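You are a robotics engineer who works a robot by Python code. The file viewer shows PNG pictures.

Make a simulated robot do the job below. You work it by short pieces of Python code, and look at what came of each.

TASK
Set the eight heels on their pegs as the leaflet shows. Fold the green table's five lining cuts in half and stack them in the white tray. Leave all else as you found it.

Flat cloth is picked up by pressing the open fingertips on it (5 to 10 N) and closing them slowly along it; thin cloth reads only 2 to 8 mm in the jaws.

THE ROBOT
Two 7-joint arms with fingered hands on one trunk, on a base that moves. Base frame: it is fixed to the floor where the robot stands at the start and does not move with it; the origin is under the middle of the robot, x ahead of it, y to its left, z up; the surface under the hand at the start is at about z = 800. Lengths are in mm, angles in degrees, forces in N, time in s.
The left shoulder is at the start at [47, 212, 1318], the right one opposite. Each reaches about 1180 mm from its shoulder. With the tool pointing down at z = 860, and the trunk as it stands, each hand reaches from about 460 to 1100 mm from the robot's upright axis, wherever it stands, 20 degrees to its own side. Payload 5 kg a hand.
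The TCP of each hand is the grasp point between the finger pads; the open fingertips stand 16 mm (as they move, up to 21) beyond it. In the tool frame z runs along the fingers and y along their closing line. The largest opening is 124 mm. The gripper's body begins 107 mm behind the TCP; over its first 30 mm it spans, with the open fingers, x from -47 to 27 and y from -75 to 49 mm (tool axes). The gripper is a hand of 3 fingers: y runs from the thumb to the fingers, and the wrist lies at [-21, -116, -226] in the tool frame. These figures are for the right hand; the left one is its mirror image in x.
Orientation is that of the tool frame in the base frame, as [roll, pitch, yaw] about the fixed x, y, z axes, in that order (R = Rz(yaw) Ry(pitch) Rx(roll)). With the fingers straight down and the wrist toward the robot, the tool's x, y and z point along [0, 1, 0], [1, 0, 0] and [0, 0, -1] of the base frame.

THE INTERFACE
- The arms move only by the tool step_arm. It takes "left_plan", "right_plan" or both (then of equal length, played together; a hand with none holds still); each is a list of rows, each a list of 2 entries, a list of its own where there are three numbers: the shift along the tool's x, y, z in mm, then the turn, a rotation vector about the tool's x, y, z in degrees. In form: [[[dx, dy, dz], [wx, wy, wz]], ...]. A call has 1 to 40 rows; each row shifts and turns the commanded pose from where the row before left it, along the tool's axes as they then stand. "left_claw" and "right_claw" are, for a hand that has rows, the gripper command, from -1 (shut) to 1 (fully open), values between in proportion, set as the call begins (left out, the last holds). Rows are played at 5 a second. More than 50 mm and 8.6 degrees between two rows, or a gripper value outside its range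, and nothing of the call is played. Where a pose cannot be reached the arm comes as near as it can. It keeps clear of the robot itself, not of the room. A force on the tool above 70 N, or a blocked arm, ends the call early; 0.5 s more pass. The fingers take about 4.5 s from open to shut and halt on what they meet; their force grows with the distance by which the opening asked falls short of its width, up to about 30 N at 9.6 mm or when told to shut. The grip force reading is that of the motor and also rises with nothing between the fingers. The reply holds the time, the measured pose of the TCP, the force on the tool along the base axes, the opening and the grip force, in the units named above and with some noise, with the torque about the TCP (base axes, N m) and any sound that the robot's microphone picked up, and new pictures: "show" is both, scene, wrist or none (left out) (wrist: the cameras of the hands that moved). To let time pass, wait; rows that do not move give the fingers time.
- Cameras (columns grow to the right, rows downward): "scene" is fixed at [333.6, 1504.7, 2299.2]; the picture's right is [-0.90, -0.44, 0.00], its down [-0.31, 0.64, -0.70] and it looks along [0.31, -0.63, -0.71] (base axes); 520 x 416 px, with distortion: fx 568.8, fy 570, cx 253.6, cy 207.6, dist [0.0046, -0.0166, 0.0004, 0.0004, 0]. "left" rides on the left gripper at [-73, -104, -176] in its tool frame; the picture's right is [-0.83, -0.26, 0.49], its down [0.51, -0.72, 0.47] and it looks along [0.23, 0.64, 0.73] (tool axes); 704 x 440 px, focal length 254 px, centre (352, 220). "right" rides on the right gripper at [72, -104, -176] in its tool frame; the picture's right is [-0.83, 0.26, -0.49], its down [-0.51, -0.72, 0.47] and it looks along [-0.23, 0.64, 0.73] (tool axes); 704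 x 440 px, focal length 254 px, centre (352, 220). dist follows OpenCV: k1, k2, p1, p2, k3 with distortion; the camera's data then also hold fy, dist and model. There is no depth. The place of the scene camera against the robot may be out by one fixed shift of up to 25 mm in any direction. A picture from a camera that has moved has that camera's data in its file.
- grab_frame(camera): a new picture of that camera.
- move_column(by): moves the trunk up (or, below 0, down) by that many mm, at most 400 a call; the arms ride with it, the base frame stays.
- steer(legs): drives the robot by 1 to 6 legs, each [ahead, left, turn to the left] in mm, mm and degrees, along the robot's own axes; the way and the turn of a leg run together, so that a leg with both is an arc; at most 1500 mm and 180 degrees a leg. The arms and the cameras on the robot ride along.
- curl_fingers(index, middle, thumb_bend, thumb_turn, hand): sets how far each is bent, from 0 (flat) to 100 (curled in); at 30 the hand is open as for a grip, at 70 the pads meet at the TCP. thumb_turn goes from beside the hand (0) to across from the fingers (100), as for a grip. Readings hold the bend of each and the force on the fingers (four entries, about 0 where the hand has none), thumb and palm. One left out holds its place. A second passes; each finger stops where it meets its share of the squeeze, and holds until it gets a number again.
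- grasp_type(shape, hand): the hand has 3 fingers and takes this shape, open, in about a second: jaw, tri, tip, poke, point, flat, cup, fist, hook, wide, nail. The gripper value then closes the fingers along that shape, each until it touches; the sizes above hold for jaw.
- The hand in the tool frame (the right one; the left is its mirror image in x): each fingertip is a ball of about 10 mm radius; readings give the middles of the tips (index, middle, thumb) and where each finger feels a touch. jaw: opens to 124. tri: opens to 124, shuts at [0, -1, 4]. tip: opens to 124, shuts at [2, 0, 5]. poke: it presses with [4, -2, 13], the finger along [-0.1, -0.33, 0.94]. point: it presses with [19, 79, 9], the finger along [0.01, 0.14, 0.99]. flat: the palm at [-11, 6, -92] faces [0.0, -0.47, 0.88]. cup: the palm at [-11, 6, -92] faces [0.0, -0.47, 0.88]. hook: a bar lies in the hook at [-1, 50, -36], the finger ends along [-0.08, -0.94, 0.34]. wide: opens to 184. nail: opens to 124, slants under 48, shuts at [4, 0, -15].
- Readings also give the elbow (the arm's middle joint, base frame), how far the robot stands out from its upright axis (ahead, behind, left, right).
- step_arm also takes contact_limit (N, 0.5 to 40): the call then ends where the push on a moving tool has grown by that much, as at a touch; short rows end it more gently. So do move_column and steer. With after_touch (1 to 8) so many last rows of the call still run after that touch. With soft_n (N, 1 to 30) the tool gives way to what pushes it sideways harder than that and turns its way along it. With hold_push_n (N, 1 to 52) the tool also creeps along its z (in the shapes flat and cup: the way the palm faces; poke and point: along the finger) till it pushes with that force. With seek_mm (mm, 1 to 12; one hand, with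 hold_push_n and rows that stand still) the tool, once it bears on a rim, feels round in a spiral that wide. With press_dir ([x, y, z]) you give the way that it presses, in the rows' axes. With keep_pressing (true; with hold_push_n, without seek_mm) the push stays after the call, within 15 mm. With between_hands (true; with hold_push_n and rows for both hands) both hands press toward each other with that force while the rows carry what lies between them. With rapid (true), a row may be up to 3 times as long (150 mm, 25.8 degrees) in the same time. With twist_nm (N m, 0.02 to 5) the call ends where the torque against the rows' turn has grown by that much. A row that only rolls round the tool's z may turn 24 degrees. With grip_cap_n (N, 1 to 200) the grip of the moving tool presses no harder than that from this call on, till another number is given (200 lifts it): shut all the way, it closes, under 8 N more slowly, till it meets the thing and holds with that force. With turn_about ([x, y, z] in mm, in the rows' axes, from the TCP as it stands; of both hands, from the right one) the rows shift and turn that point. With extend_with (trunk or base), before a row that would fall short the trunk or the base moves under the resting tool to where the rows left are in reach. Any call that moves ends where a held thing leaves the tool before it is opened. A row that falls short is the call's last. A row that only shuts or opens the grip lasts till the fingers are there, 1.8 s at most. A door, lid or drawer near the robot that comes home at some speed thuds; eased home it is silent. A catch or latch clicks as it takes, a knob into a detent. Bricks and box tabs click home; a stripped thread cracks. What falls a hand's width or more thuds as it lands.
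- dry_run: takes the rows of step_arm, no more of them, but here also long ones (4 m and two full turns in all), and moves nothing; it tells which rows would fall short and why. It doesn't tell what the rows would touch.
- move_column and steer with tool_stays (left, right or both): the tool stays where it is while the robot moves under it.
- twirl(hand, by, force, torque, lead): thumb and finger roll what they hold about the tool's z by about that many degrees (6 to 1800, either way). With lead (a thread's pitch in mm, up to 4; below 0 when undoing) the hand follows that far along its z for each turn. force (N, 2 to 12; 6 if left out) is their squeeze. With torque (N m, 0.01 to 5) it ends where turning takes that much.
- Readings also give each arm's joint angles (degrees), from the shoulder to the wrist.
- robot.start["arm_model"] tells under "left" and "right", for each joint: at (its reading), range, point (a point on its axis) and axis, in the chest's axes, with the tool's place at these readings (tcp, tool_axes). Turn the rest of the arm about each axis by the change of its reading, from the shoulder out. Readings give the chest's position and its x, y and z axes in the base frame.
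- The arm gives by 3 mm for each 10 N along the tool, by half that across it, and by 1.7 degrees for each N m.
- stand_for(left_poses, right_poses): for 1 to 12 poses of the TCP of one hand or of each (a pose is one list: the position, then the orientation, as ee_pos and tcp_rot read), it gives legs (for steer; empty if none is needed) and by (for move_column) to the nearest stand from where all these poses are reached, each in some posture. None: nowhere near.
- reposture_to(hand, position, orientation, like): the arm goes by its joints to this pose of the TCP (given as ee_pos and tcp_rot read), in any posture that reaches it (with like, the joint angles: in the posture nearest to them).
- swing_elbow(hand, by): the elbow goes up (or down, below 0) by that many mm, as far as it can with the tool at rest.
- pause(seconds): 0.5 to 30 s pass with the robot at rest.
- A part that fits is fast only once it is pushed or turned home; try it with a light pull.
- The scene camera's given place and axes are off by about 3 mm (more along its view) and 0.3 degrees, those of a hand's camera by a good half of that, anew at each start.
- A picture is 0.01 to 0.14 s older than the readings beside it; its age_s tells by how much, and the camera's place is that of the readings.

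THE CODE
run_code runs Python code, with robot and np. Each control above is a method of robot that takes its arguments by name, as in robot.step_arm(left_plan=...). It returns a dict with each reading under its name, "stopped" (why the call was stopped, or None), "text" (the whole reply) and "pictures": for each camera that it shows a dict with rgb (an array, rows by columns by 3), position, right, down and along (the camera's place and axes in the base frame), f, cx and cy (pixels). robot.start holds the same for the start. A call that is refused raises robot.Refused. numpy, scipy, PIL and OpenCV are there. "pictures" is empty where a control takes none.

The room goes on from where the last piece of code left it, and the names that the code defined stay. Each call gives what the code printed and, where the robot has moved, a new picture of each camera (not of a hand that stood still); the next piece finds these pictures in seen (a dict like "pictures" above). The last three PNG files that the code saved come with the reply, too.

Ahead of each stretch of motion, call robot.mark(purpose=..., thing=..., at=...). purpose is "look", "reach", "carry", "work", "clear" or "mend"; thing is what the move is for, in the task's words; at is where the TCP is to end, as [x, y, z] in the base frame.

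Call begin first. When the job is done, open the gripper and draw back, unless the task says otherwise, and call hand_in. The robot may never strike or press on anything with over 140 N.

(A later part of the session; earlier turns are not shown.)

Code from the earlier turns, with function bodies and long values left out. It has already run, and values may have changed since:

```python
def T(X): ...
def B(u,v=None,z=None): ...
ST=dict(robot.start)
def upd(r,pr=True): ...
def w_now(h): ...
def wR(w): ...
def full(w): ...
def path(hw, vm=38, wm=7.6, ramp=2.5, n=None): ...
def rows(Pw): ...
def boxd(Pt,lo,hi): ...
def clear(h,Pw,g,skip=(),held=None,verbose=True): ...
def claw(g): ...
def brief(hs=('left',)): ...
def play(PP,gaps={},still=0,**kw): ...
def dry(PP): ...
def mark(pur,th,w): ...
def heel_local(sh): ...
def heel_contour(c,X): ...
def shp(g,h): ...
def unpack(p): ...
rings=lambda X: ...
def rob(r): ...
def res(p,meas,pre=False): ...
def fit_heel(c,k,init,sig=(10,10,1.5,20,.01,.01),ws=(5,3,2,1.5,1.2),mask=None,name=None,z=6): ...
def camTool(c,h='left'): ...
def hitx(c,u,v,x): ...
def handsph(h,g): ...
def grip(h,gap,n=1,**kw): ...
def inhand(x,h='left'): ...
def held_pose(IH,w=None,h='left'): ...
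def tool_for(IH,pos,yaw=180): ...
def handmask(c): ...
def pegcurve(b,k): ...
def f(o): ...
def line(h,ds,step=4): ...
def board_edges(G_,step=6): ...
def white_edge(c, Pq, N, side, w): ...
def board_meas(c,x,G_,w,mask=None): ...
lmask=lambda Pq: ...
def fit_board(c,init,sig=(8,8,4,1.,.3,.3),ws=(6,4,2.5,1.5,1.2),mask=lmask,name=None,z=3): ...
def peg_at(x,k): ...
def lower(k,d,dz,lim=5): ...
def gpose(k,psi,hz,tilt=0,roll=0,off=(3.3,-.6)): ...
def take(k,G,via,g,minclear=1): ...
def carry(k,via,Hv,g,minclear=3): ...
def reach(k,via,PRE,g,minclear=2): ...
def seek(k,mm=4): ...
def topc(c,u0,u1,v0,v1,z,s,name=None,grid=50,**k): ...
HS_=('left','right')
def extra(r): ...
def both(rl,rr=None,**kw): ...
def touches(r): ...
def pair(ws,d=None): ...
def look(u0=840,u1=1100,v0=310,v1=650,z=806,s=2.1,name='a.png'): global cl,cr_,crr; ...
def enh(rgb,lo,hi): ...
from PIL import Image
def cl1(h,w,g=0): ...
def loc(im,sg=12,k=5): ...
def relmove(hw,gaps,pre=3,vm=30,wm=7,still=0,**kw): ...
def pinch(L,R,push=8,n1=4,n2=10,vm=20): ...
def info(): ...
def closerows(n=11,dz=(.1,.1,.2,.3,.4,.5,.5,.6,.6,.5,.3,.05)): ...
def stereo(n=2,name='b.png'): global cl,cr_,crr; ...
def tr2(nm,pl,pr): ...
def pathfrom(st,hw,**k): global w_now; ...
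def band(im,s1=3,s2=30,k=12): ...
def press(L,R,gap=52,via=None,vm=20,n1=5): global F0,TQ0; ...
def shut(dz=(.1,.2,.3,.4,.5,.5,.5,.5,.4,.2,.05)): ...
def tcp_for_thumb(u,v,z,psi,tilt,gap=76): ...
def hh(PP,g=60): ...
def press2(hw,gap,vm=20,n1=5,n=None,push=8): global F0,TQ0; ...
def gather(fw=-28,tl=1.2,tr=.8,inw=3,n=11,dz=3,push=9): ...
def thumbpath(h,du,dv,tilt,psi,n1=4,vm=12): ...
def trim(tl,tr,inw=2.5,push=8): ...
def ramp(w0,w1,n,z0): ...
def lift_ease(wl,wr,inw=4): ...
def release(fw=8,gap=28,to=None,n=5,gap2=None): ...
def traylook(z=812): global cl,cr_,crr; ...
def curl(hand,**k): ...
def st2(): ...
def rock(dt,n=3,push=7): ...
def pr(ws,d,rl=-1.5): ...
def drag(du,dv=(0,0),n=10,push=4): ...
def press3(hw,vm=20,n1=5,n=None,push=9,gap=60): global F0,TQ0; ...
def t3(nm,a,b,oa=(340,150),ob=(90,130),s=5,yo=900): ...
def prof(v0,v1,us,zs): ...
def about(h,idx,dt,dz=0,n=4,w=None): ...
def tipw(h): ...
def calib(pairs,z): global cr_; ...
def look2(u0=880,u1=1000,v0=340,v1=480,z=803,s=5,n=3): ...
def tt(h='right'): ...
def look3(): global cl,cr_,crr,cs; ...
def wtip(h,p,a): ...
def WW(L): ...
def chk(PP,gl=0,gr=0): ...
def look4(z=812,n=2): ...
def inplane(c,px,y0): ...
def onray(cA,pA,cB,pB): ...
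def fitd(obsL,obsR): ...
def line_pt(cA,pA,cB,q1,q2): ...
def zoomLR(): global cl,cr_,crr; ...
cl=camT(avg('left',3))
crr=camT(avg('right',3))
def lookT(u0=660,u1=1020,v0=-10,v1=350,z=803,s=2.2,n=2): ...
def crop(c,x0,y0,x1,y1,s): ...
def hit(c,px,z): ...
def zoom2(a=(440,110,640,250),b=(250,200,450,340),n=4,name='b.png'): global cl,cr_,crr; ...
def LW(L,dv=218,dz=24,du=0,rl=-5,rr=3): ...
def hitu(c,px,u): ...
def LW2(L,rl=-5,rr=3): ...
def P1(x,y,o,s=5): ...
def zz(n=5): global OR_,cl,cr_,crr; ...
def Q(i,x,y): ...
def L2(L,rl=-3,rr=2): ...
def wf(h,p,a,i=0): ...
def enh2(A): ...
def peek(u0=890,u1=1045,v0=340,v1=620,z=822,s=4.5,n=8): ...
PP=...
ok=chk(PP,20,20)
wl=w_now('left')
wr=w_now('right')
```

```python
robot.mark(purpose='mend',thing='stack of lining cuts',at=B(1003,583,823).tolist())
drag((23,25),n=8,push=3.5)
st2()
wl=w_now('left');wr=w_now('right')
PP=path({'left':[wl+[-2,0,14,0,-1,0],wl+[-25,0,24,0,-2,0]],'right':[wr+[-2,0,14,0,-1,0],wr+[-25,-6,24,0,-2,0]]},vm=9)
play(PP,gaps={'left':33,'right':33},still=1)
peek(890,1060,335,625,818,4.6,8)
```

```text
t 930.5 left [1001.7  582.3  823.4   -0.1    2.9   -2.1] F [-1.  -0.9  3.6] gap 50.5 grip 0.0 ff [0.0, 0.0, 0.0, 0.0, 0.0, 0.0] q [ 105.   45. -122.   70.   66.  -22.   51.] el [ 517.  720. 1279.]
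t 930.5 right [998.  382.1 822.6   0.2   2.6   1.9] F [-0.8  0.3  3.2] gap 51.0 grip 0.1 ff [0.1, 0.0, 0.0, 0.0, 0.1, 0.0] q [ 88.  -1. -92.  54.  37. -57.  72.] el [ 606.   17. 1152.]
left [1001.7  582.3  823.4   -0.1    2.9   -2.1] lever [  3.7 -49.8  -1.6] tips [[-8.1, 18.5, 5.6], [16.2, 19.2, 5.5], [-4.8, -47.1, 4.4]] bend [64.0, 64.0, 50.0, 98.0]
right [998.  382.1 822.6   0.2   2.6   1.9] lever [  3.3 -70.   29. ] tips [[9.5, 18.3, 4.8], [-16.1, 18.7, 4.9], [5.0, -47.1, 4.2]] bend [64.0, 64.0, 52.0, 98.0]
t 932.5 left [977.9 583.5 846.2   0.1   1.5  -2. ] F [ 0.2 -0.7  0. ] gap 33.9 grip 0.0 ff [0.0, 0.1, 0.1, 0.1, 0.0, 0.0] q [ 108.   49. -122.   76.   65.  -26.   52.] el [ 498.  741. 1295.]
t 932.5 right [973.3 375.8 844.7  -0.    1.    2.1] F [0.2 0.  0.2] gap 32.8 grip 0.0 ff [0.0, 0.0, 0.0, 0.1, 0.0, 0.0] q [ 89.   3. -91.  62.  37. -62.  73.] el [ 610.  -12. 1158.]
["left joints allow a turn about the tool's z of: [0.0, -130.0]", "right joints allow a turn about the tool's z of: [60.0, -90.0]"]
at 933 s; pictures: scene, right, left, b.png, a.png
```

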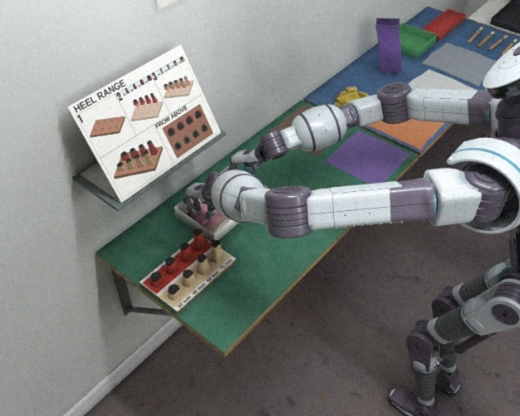

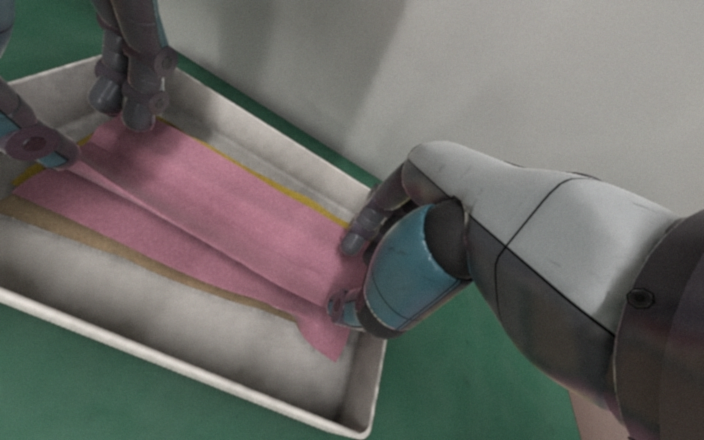

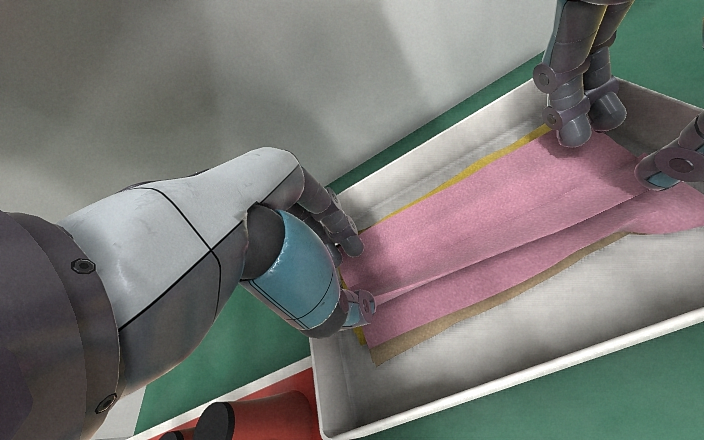

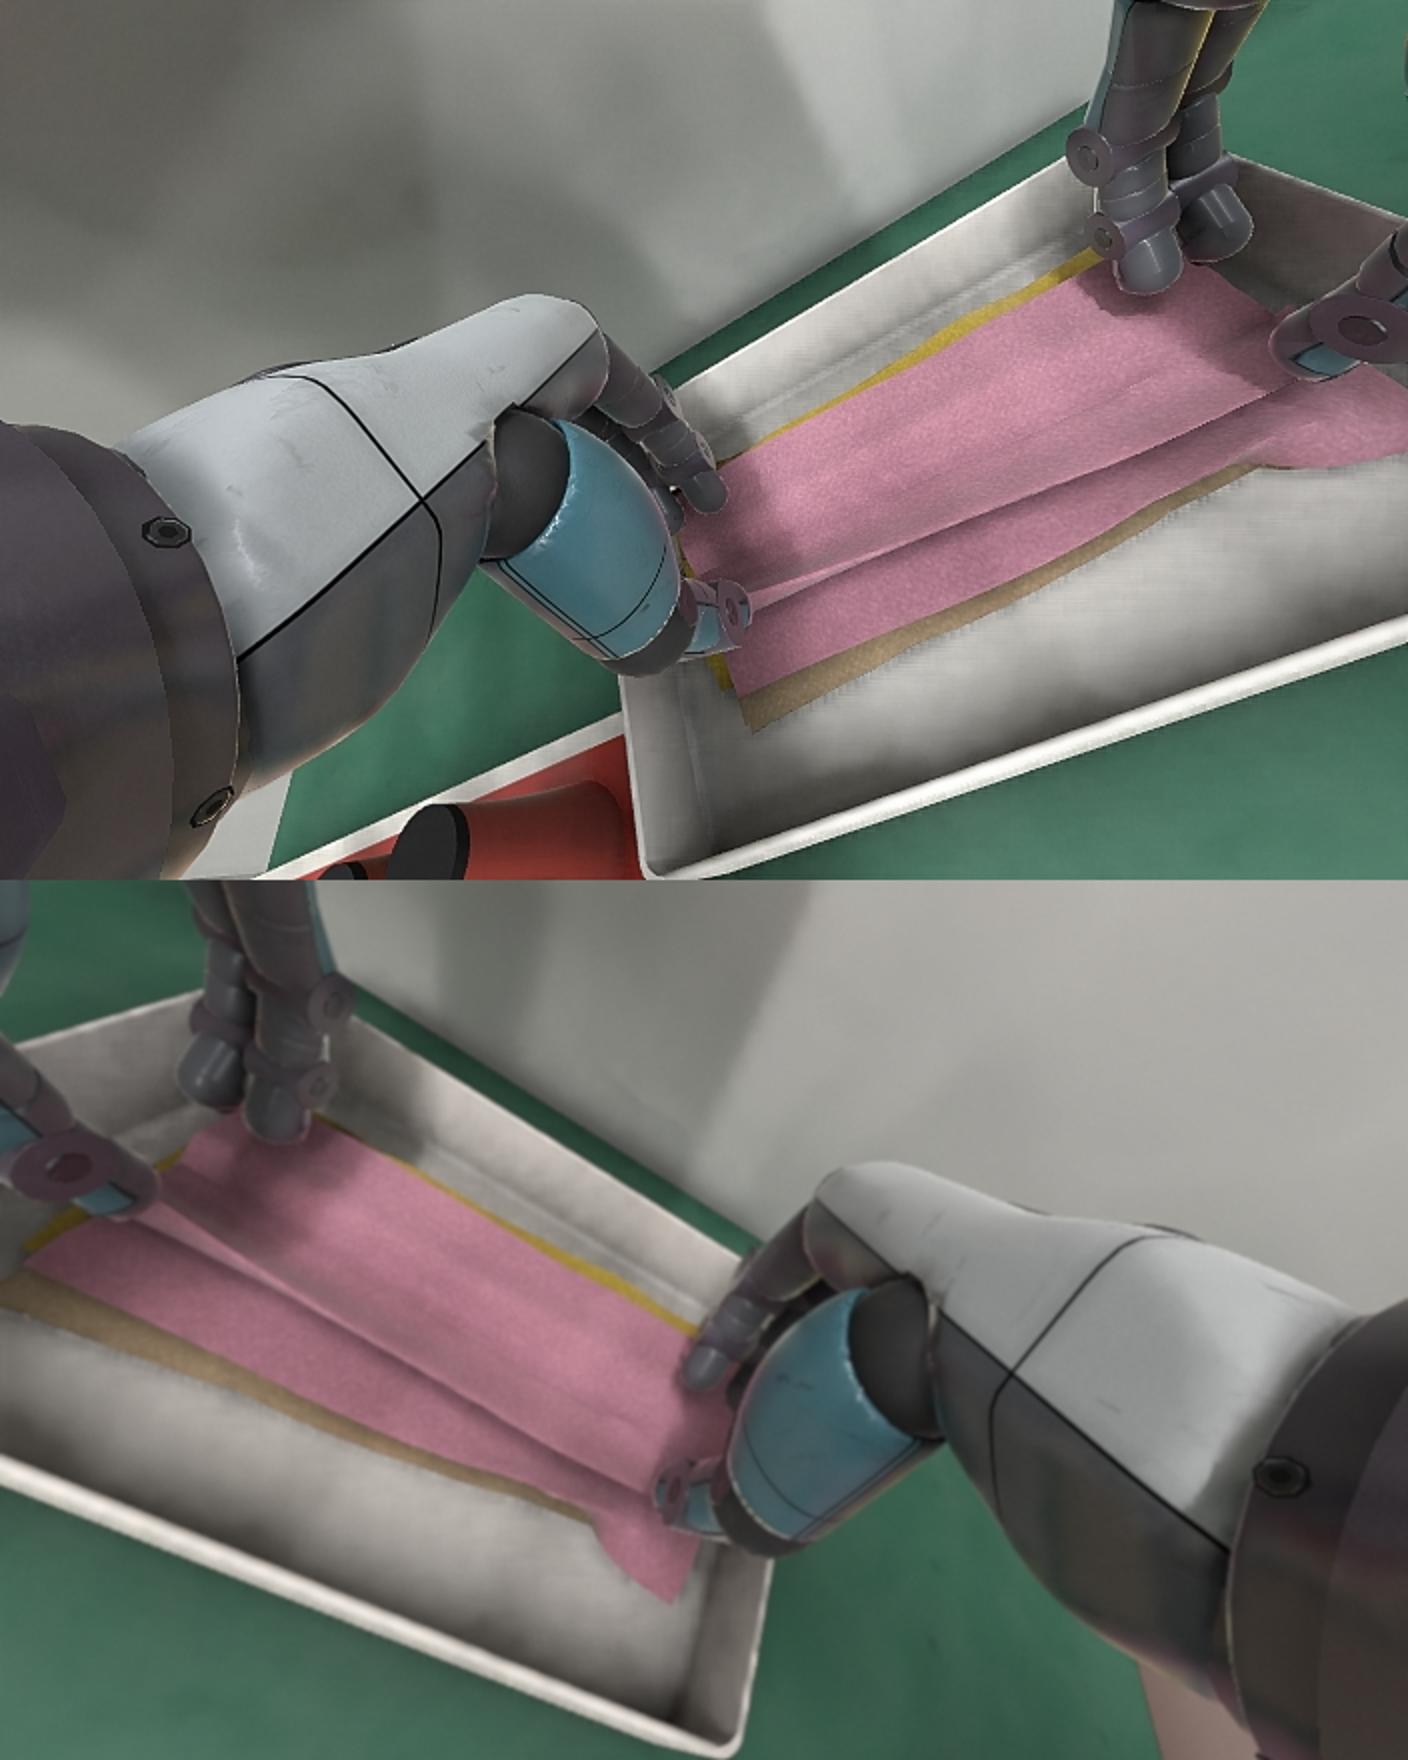

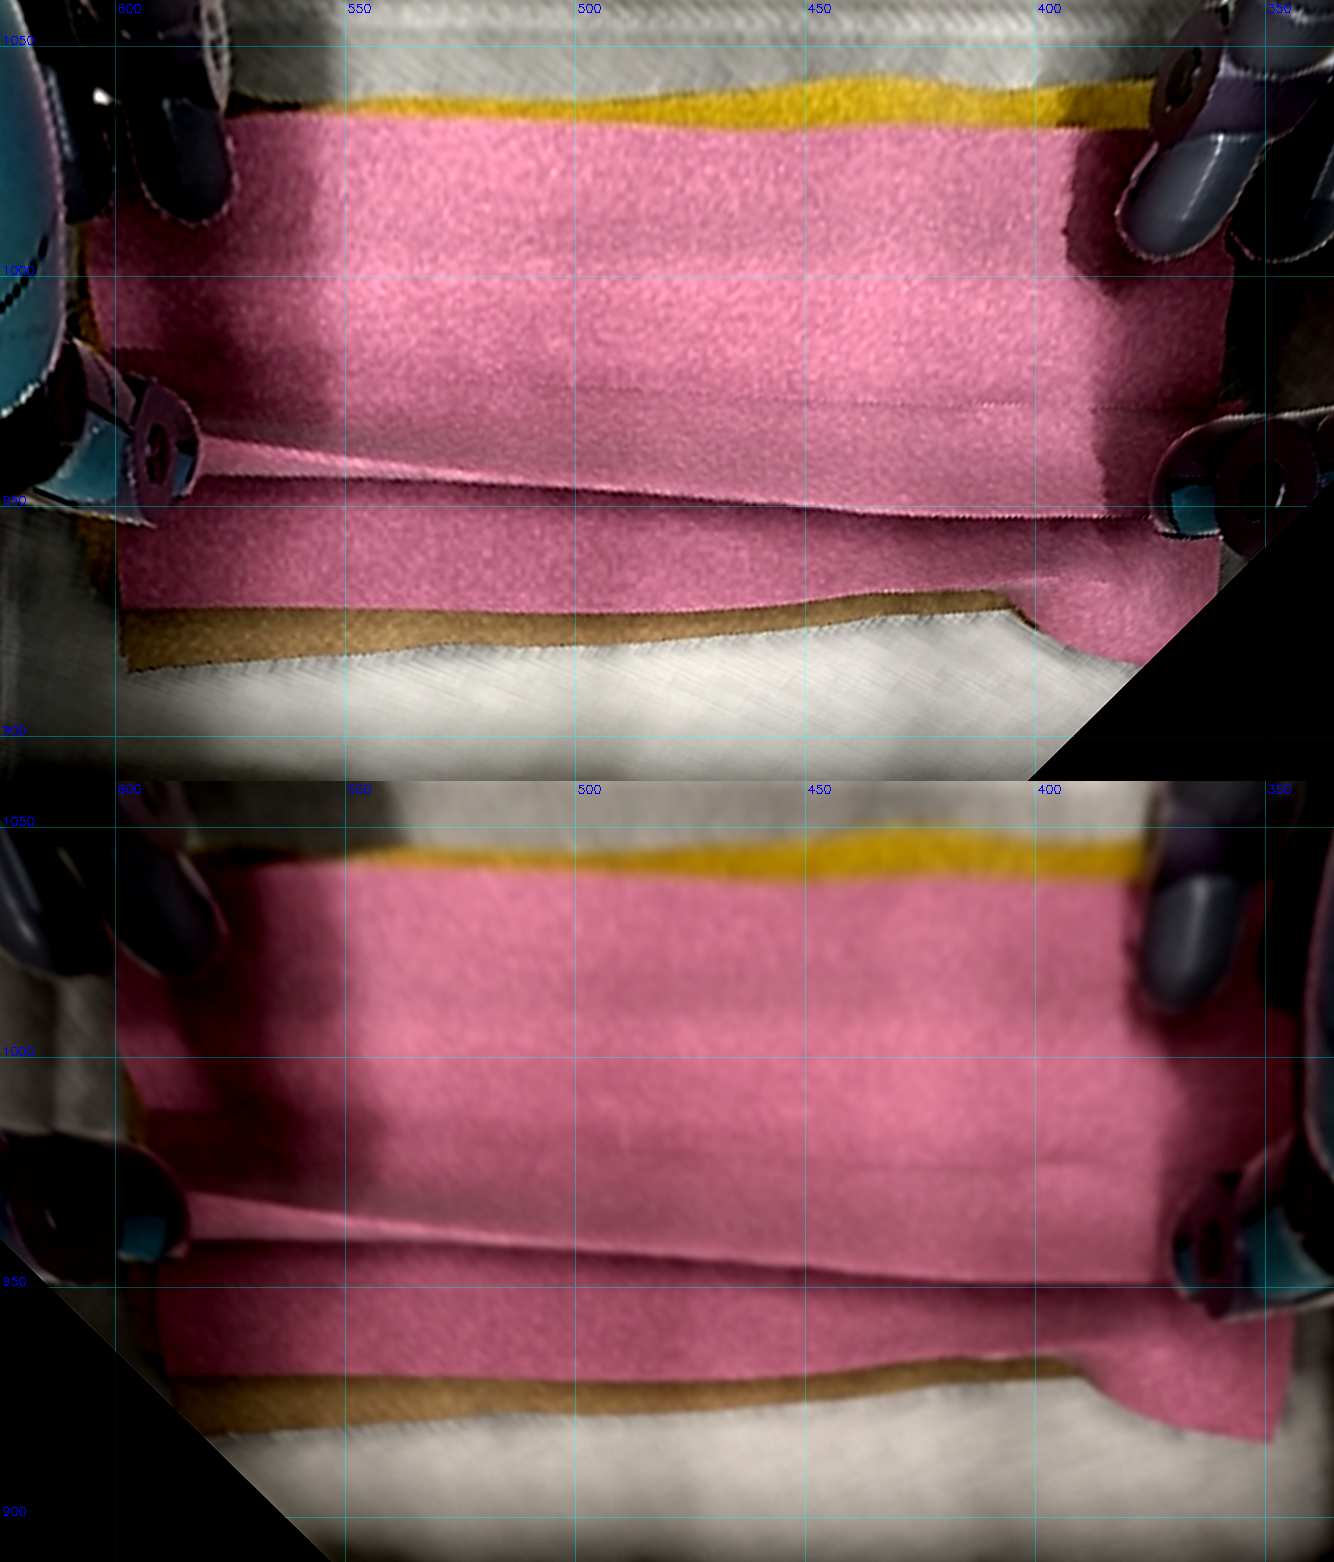

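```python
robot.mark(purpose='mend',thing='pink lining cut',at=B(954,581,828).tolist())
PP=path({'left':[[959,582,850,0,1,-2],[954,581,840,0,0.5,-2],[954,581,828,0,0,-2]]},vm=8)
play(PP,gaps={'left':17},still=1);print(tipw('left'))
zoom2((290,200,450,340),(0,90,160,230),name='b.png')
```

```text
t 934.4 left [953.7 580.5 827.7   0.2  -0.1  -2.1] F [ 0.2 -0.5 -0.2] gap 18.6 grip 0.0 ff [0.0, 0.0, 0.0, 0.0, 0.0, 0.0] q [ 107.   50. -123.   78.   62.  -26.   55.] el [ 492.  747. 1292.]
["left joints allow a turn about the tool's z of: [0.0, -140.0]"]
[[971.9, 572.2, 822.7], [972.4, 597.3, 822.7], [934.8, 580.1, 825.1]]
at 934 s; pictures: scene, left, b.png
```

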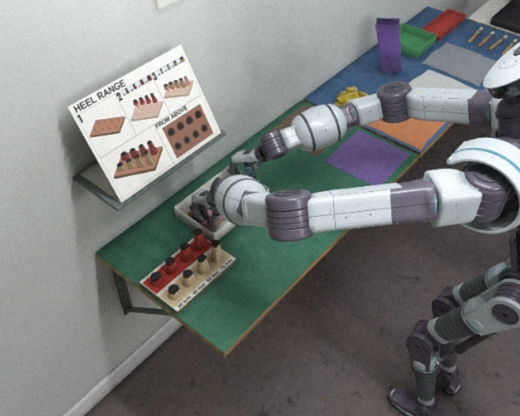

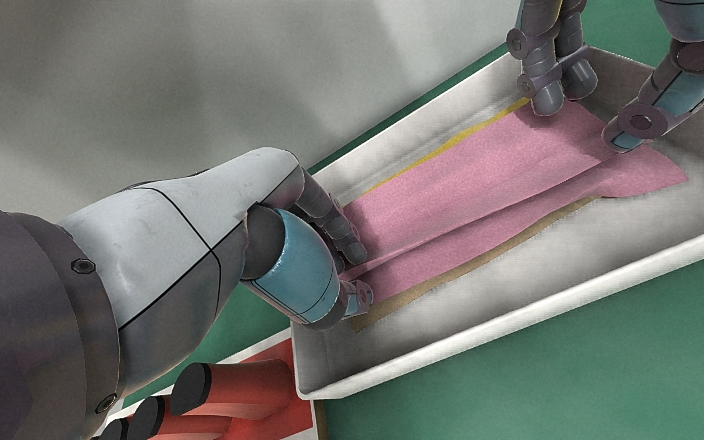

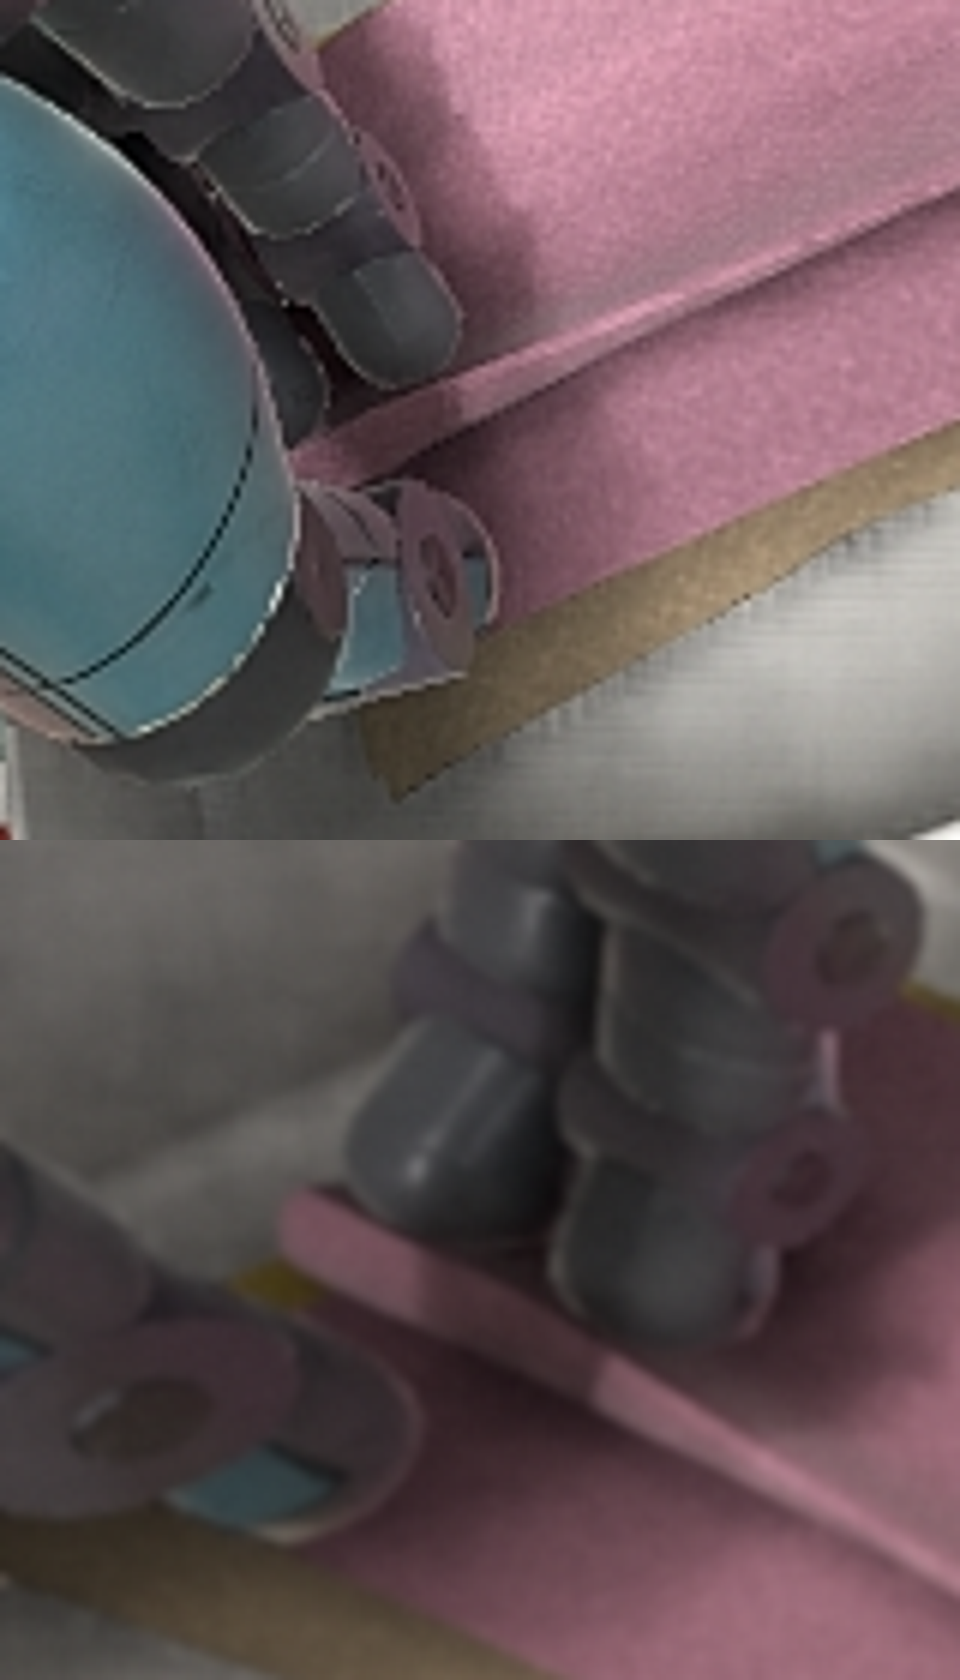

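```python
w=w_now('left')
play({'left':np.array([w,w+[-2,0,-1,0,0,0],w+[-4,0,-2,0,0,0],w+[-5,0,-2.5,0,0,0]])},gaps={'left':0},still=3,grip_cap_n=20)
print(tipw('left'))
PP=path({'left':[wtip('left',(950,580,840),(0,5,-2)),wtip('left',(958,579,868),(0,14,-3))],'right':[[960,374,852,0,1,2],[945,376,856,0,1,2]]},vm=9)
play(PP,still=1)
peek(890,1060,335,625,818,4.6,6)
```

```text
t 936.1 left [948.6 581.  824.5   0.2  -0.1  -2.1] F [ 0.2 -0.4 -0.1] gap 0.0 grip 11.7 ff [0.0, 0.0, 0.1, 0.0, 0.0, 0.0] q [ 107.   50. -123.   79.   61.  -26.   56.] el [ 489.  750. 1291.]
["left joints allow a turn about the tool's z of: [10.0, -140.0]"]
[[954.1, 572.2, 818.9], [950.9, 596.3, 818.9], [939.8, 581.0, 819.0]]
t 938.9 left [959.  579.7 874.   -0.5  13.4  -2.8] F [ 0.1 -0.8  0.1] gap 0.0 grip 2.6 ff [0.1, 0.0, 0.0, 0.0, 0.0, 0.1] q [ 101.   58. -111.   87.   31.  -27.   76.] el [ 442.  787. 1271.]
t 938.9 right [944.9 376.  855.9  -0.    0.9   2. ] F [ 0.2  0.  -0.1] gap 32.8 grip 0.1 ff [0.0, 0.0, 0.1, 0.0, 0.1, 0.0] q [ 90.   5. -91.  69.  36. -66.  77.] el [ 611.  -32. 1161.]
["left joints allow a turn about the tool's z of: [30.0, -160.0]", "right joints allow a turn about the tool's z of: [70.0, -110.0]"]
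at 939 s; pictures: scene, right, left, b.png, a.png
```

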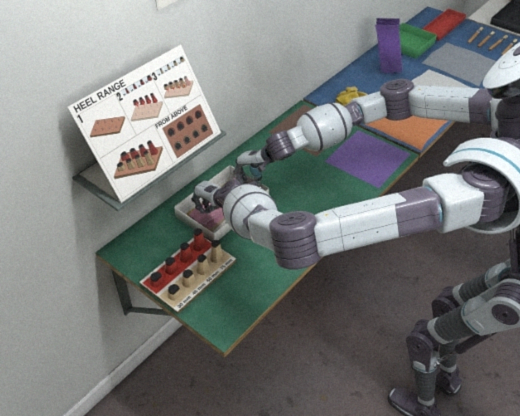

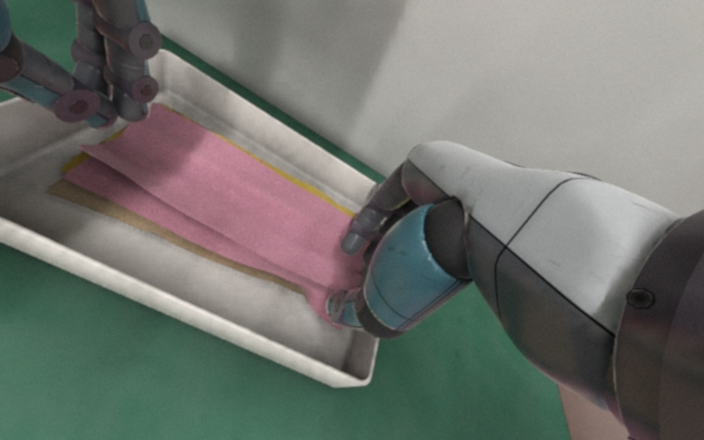

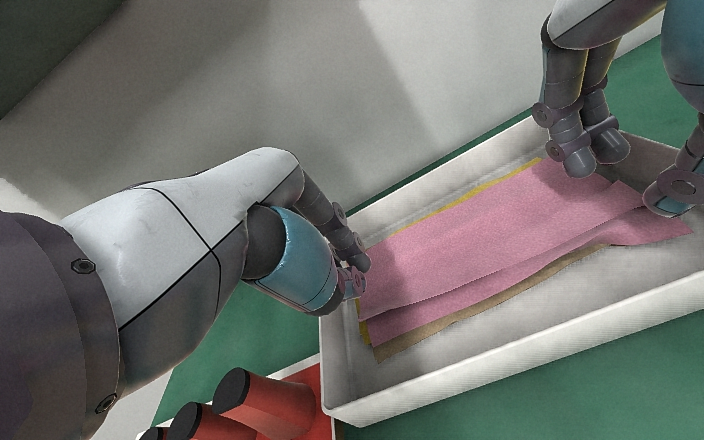

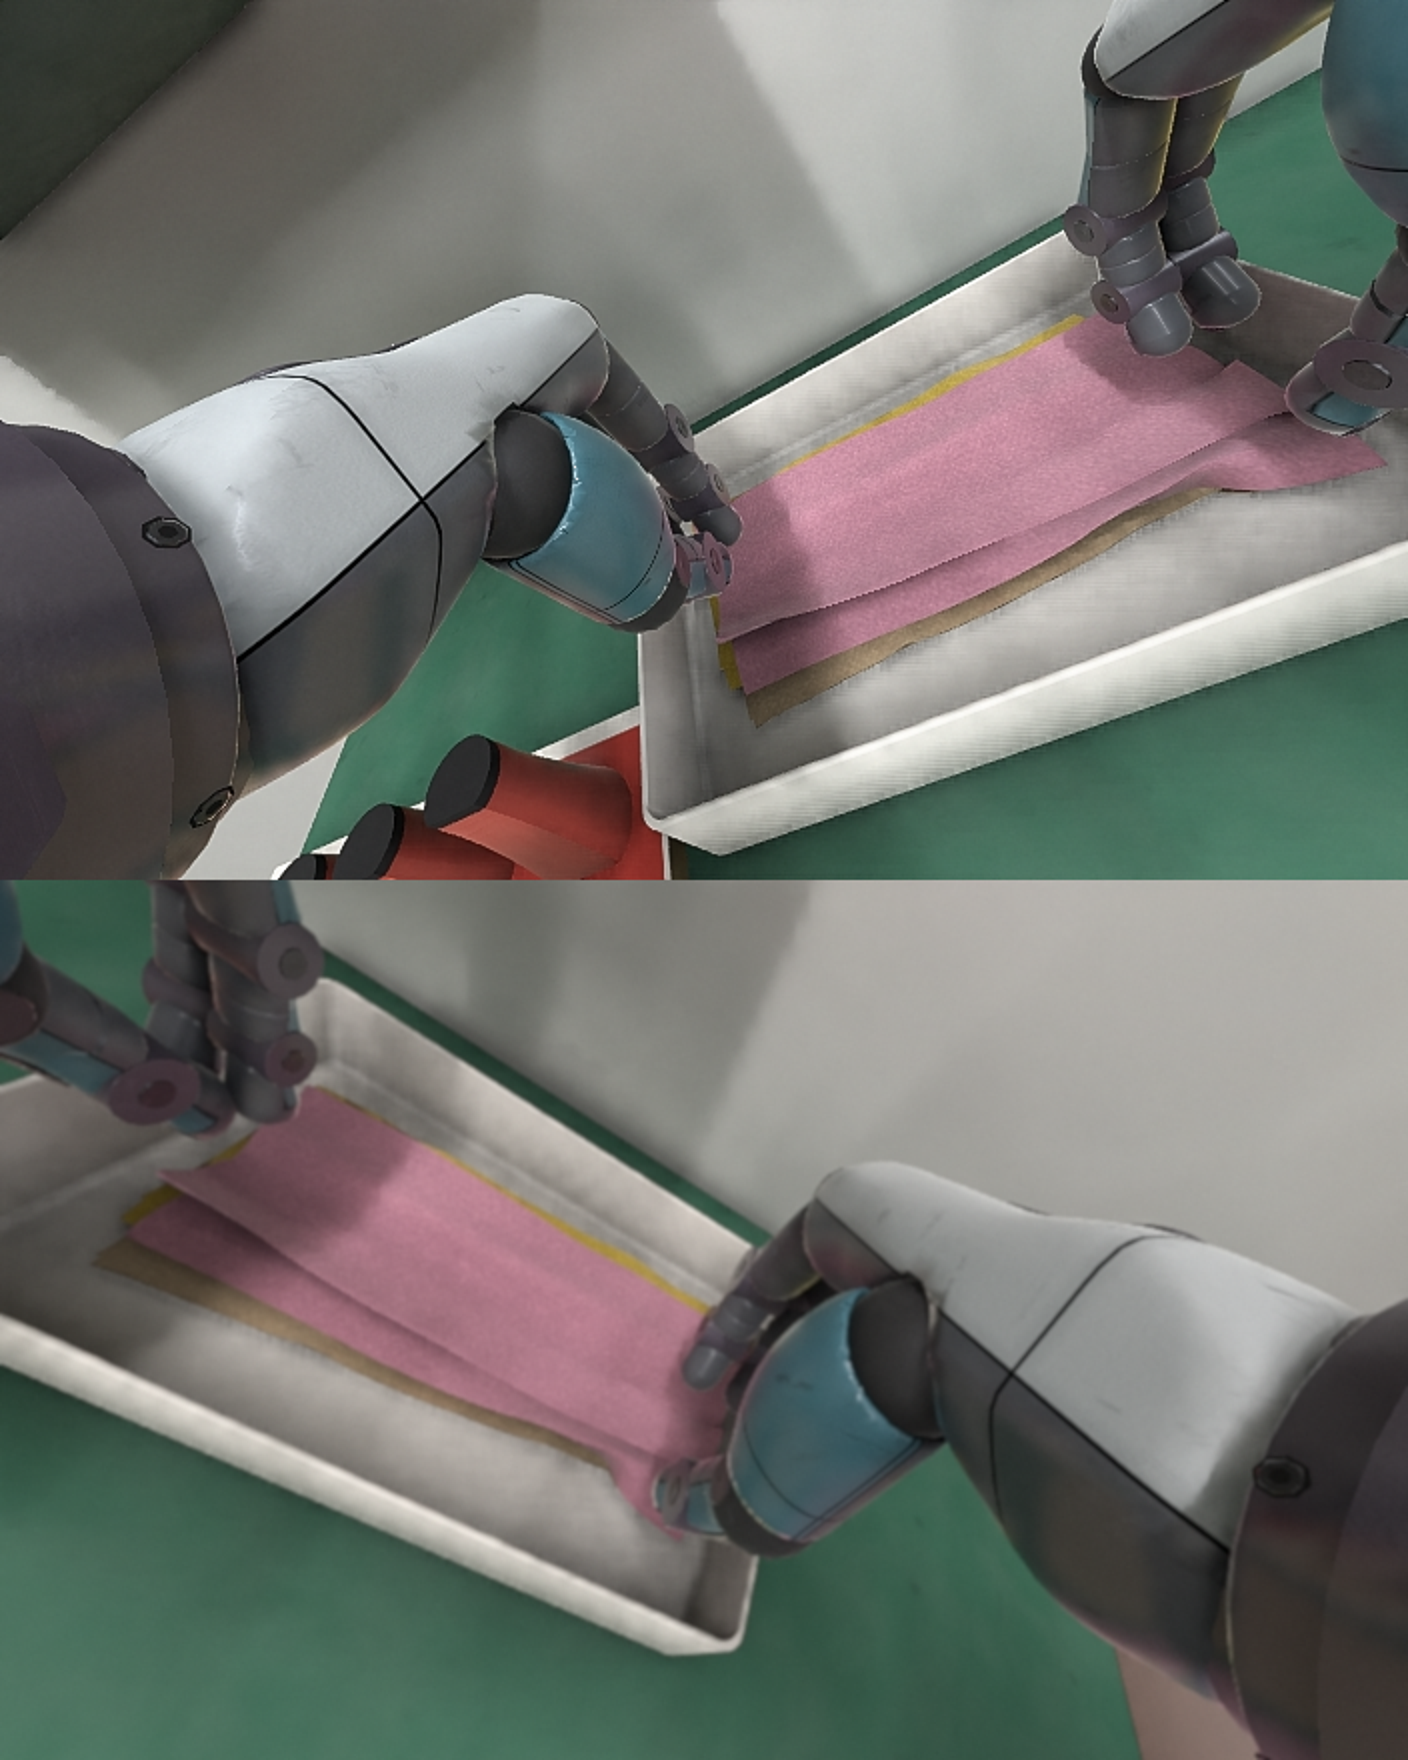

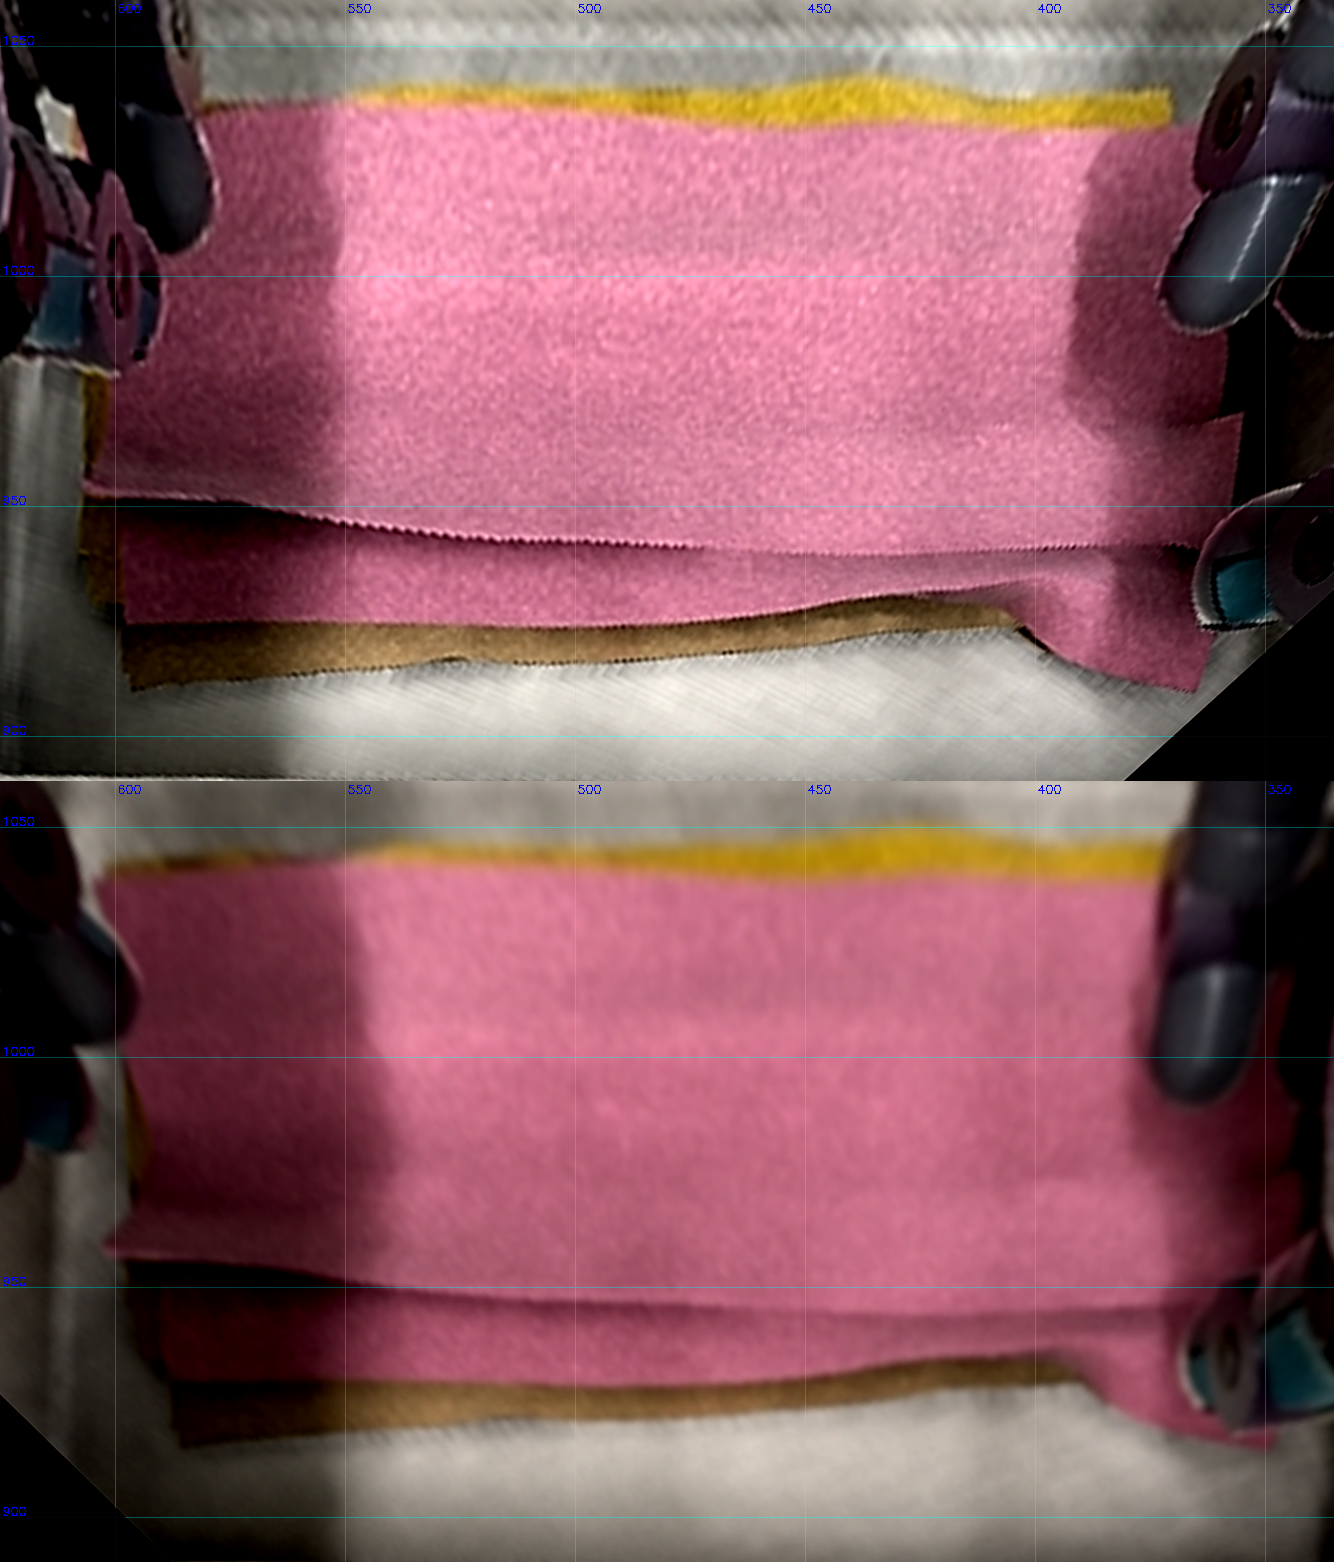

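```python
robot.mark(purpose='mend',thing='pink lining cut',at=B(988,583,824).tolist())
PP=path({'left':[[982,583,852,0,2,-2],[988,584,836,0,-1,-2]],'right':[[968,378,850,0,0,2],[978,380,833,0,-1,2]]},vm=11)
ok=chk(PP,20,20)
play(PP,gaps={'left':16,'right':16})
for h in HS_: curl(h,index=64,middle=64,thumb_bend=67)
print(tt('left'),tt('right'))
wl=w_now('left');wr=w_now('right')
press3({'left':[wf('left',(972,577,825.5),(0,-0.5,-2),2)],'right':[wf('right',(962,385,823),(0,-0.5,2),2)]},vm=6,n1=6,push=7,gap=20)
print(tt('left'),tt('right'))
zz()
```

```text
every row is in reach
left fingertips at the last pose, as now bent (base frame): [[1107.0, 309.0, 831.0], [1111.0, 334.0, 831.0], [1096.0, 322.0, 834.0]]
right fingertips at the last pose, as now bent (base frame): [[1069.0, 126.0, 828.0], [1063.0, 103.0, 829.0], [1016.0, 132.0, 830.0]]
left 8 rows; ik err 0.0; q [ 107.   46. -122.   71.   74.  -26.   44.] hand-tray 14@8; hand-table 19@8;
right 8 rows; ik err 0.0; q [ 89.   1. -91.  58.  40. -61.  71.] hand-tray 16@0; hand-table 16@8;
hh (np.float64(48.3), 8) min 14.5
t 940.8 left [988.1 583.3 836.6   0.3  -0.5  -2.2] F [ 0.1 -0.3 -0.1] gap 16.5 grip 0.1 ff [0.0, 0.0, 0.0, 0.0, 0.0, 0.0] q [ 106.   47. -121.   72.   72.  -26.   45.] el [ 511.  727. 1288.]
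t 940.8 right [977.9 380.4 833.3   0.1  -0.9   2.1] F [0.4 0.1 0.3] gap 15.4 grip 0.0 ff [0.0, 0.0, 0.1, 0.1, 0.0, 0.0] q [ 89.   1. -91.  58.  40. -61.  71.] el [ 609.    4. 1158.]
["left joints allow a turn about the tool's z of: [0.0, -120.0]", "right joints allow a turn about the tool's z of: [50.0, -80.0]"]
[[1007.4, 574.7, 831.8], [1006.7, 599.4, 831.3], [972.5, 583.2, 833.8]] [[997.2, 388.6, 827.4], [996.6, 363.9, 827.2], [961.5, 381.0, 829.2]]
left 5 rows; ik err 0.0; q [ 106.   46. -121.   71.   71.  -26.   47.] hand-table 12@5; hand-tray 15@0;
right 5 rows; ik err 0.0; q [ 89.   0. -91.  57.  39. -60.  71.] hand-table 10@5; hand-tray 19@0;
t 944.0 left [987.7 577.6 827.9  -0.2  -0.5  -2.1] F [ 0.1 -0.4  0.3] gap 20.3 grip 0.0 ff [0.0, 0.0, 0.1, 0.0, 0.1, 0.0] q [ 106.   46. -121.   71.   72.  -26.   46.] el [ 513.  724. 1283.]
t 944.0 right [978.3 383.3 827.2   0.1  -0.6   1.7] F [0.1 0.  0. ] gap 21.2 grip 0.0 ff [0.0, 0.0, 0.1, 0.1, 0.0, 0.0] q [ 89.   0. -91.  57.  39. -60.  71.] el [ 608.    9. 1155.]
["left joints allow a turn about the tool's z of: [0.0, -120.0]", "right joints allow a turn about the tool's z of: [50.0, -80.0]"]
t 945.4 left [987.5 576.8 821.2  -0.3  -0.3  -2.1] F [0.9 0.6 7.4] gap 20.0 grip 0.1 ff [0.0, 0.0, 0.1, 0.0, 0.0, 0.0] q [ 105.   46. -121.   71.   71.  -25.   46.] el [ 515.  722. 1277.]
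t 945.4 right [978.  384.  820.9   0.1  -0.4   1.8] F [ 1.2 -0.3  7.3] gap 20.9 grip 0.0 ff [0.1, 0.0, 0.0, 0.0, 0.0, 0.1] q [ 88.   0. -91.  56.  39. -60.  71.] el [ 606.   13. 1151.]
left [987.5 576.8 821.2  -0.3  -0.3  -2.1] lever [ 7.1  7.9 -2.3] tips [[-8.8, 19.3, 5.0], [15.9, 19.3, 4.0], [-0.2, -15.6, 2.9]] bend [64.0, 64.0, 66.0, 100.0]
right [978.  384.  820.9   0.1  -0.4   1.8] lever [7.3 1.3 0.3] tips [[8.1, 19.5, 5.8], [-16.5, 18.9, 5.1], [0.2, -16.0, 2.4]] bend [64.0, 64.0, 66.0, 100.0]
[[1006.7, 567.7, 816.4], [1006.8, 592.4, 816.5], [971.9, 576.6, 818.4]] [[997.5, 392.3, 815.2], [996.9, 367.7, 815.2], [962.0, 384.2, 818.6]]
[(244, 224, 444, 384), (0, 54, 200, 214), (504, 75, 704, 235), (250, 221, 450, 381)]
at 945 s; pictures: scene, right, left, b.png
```

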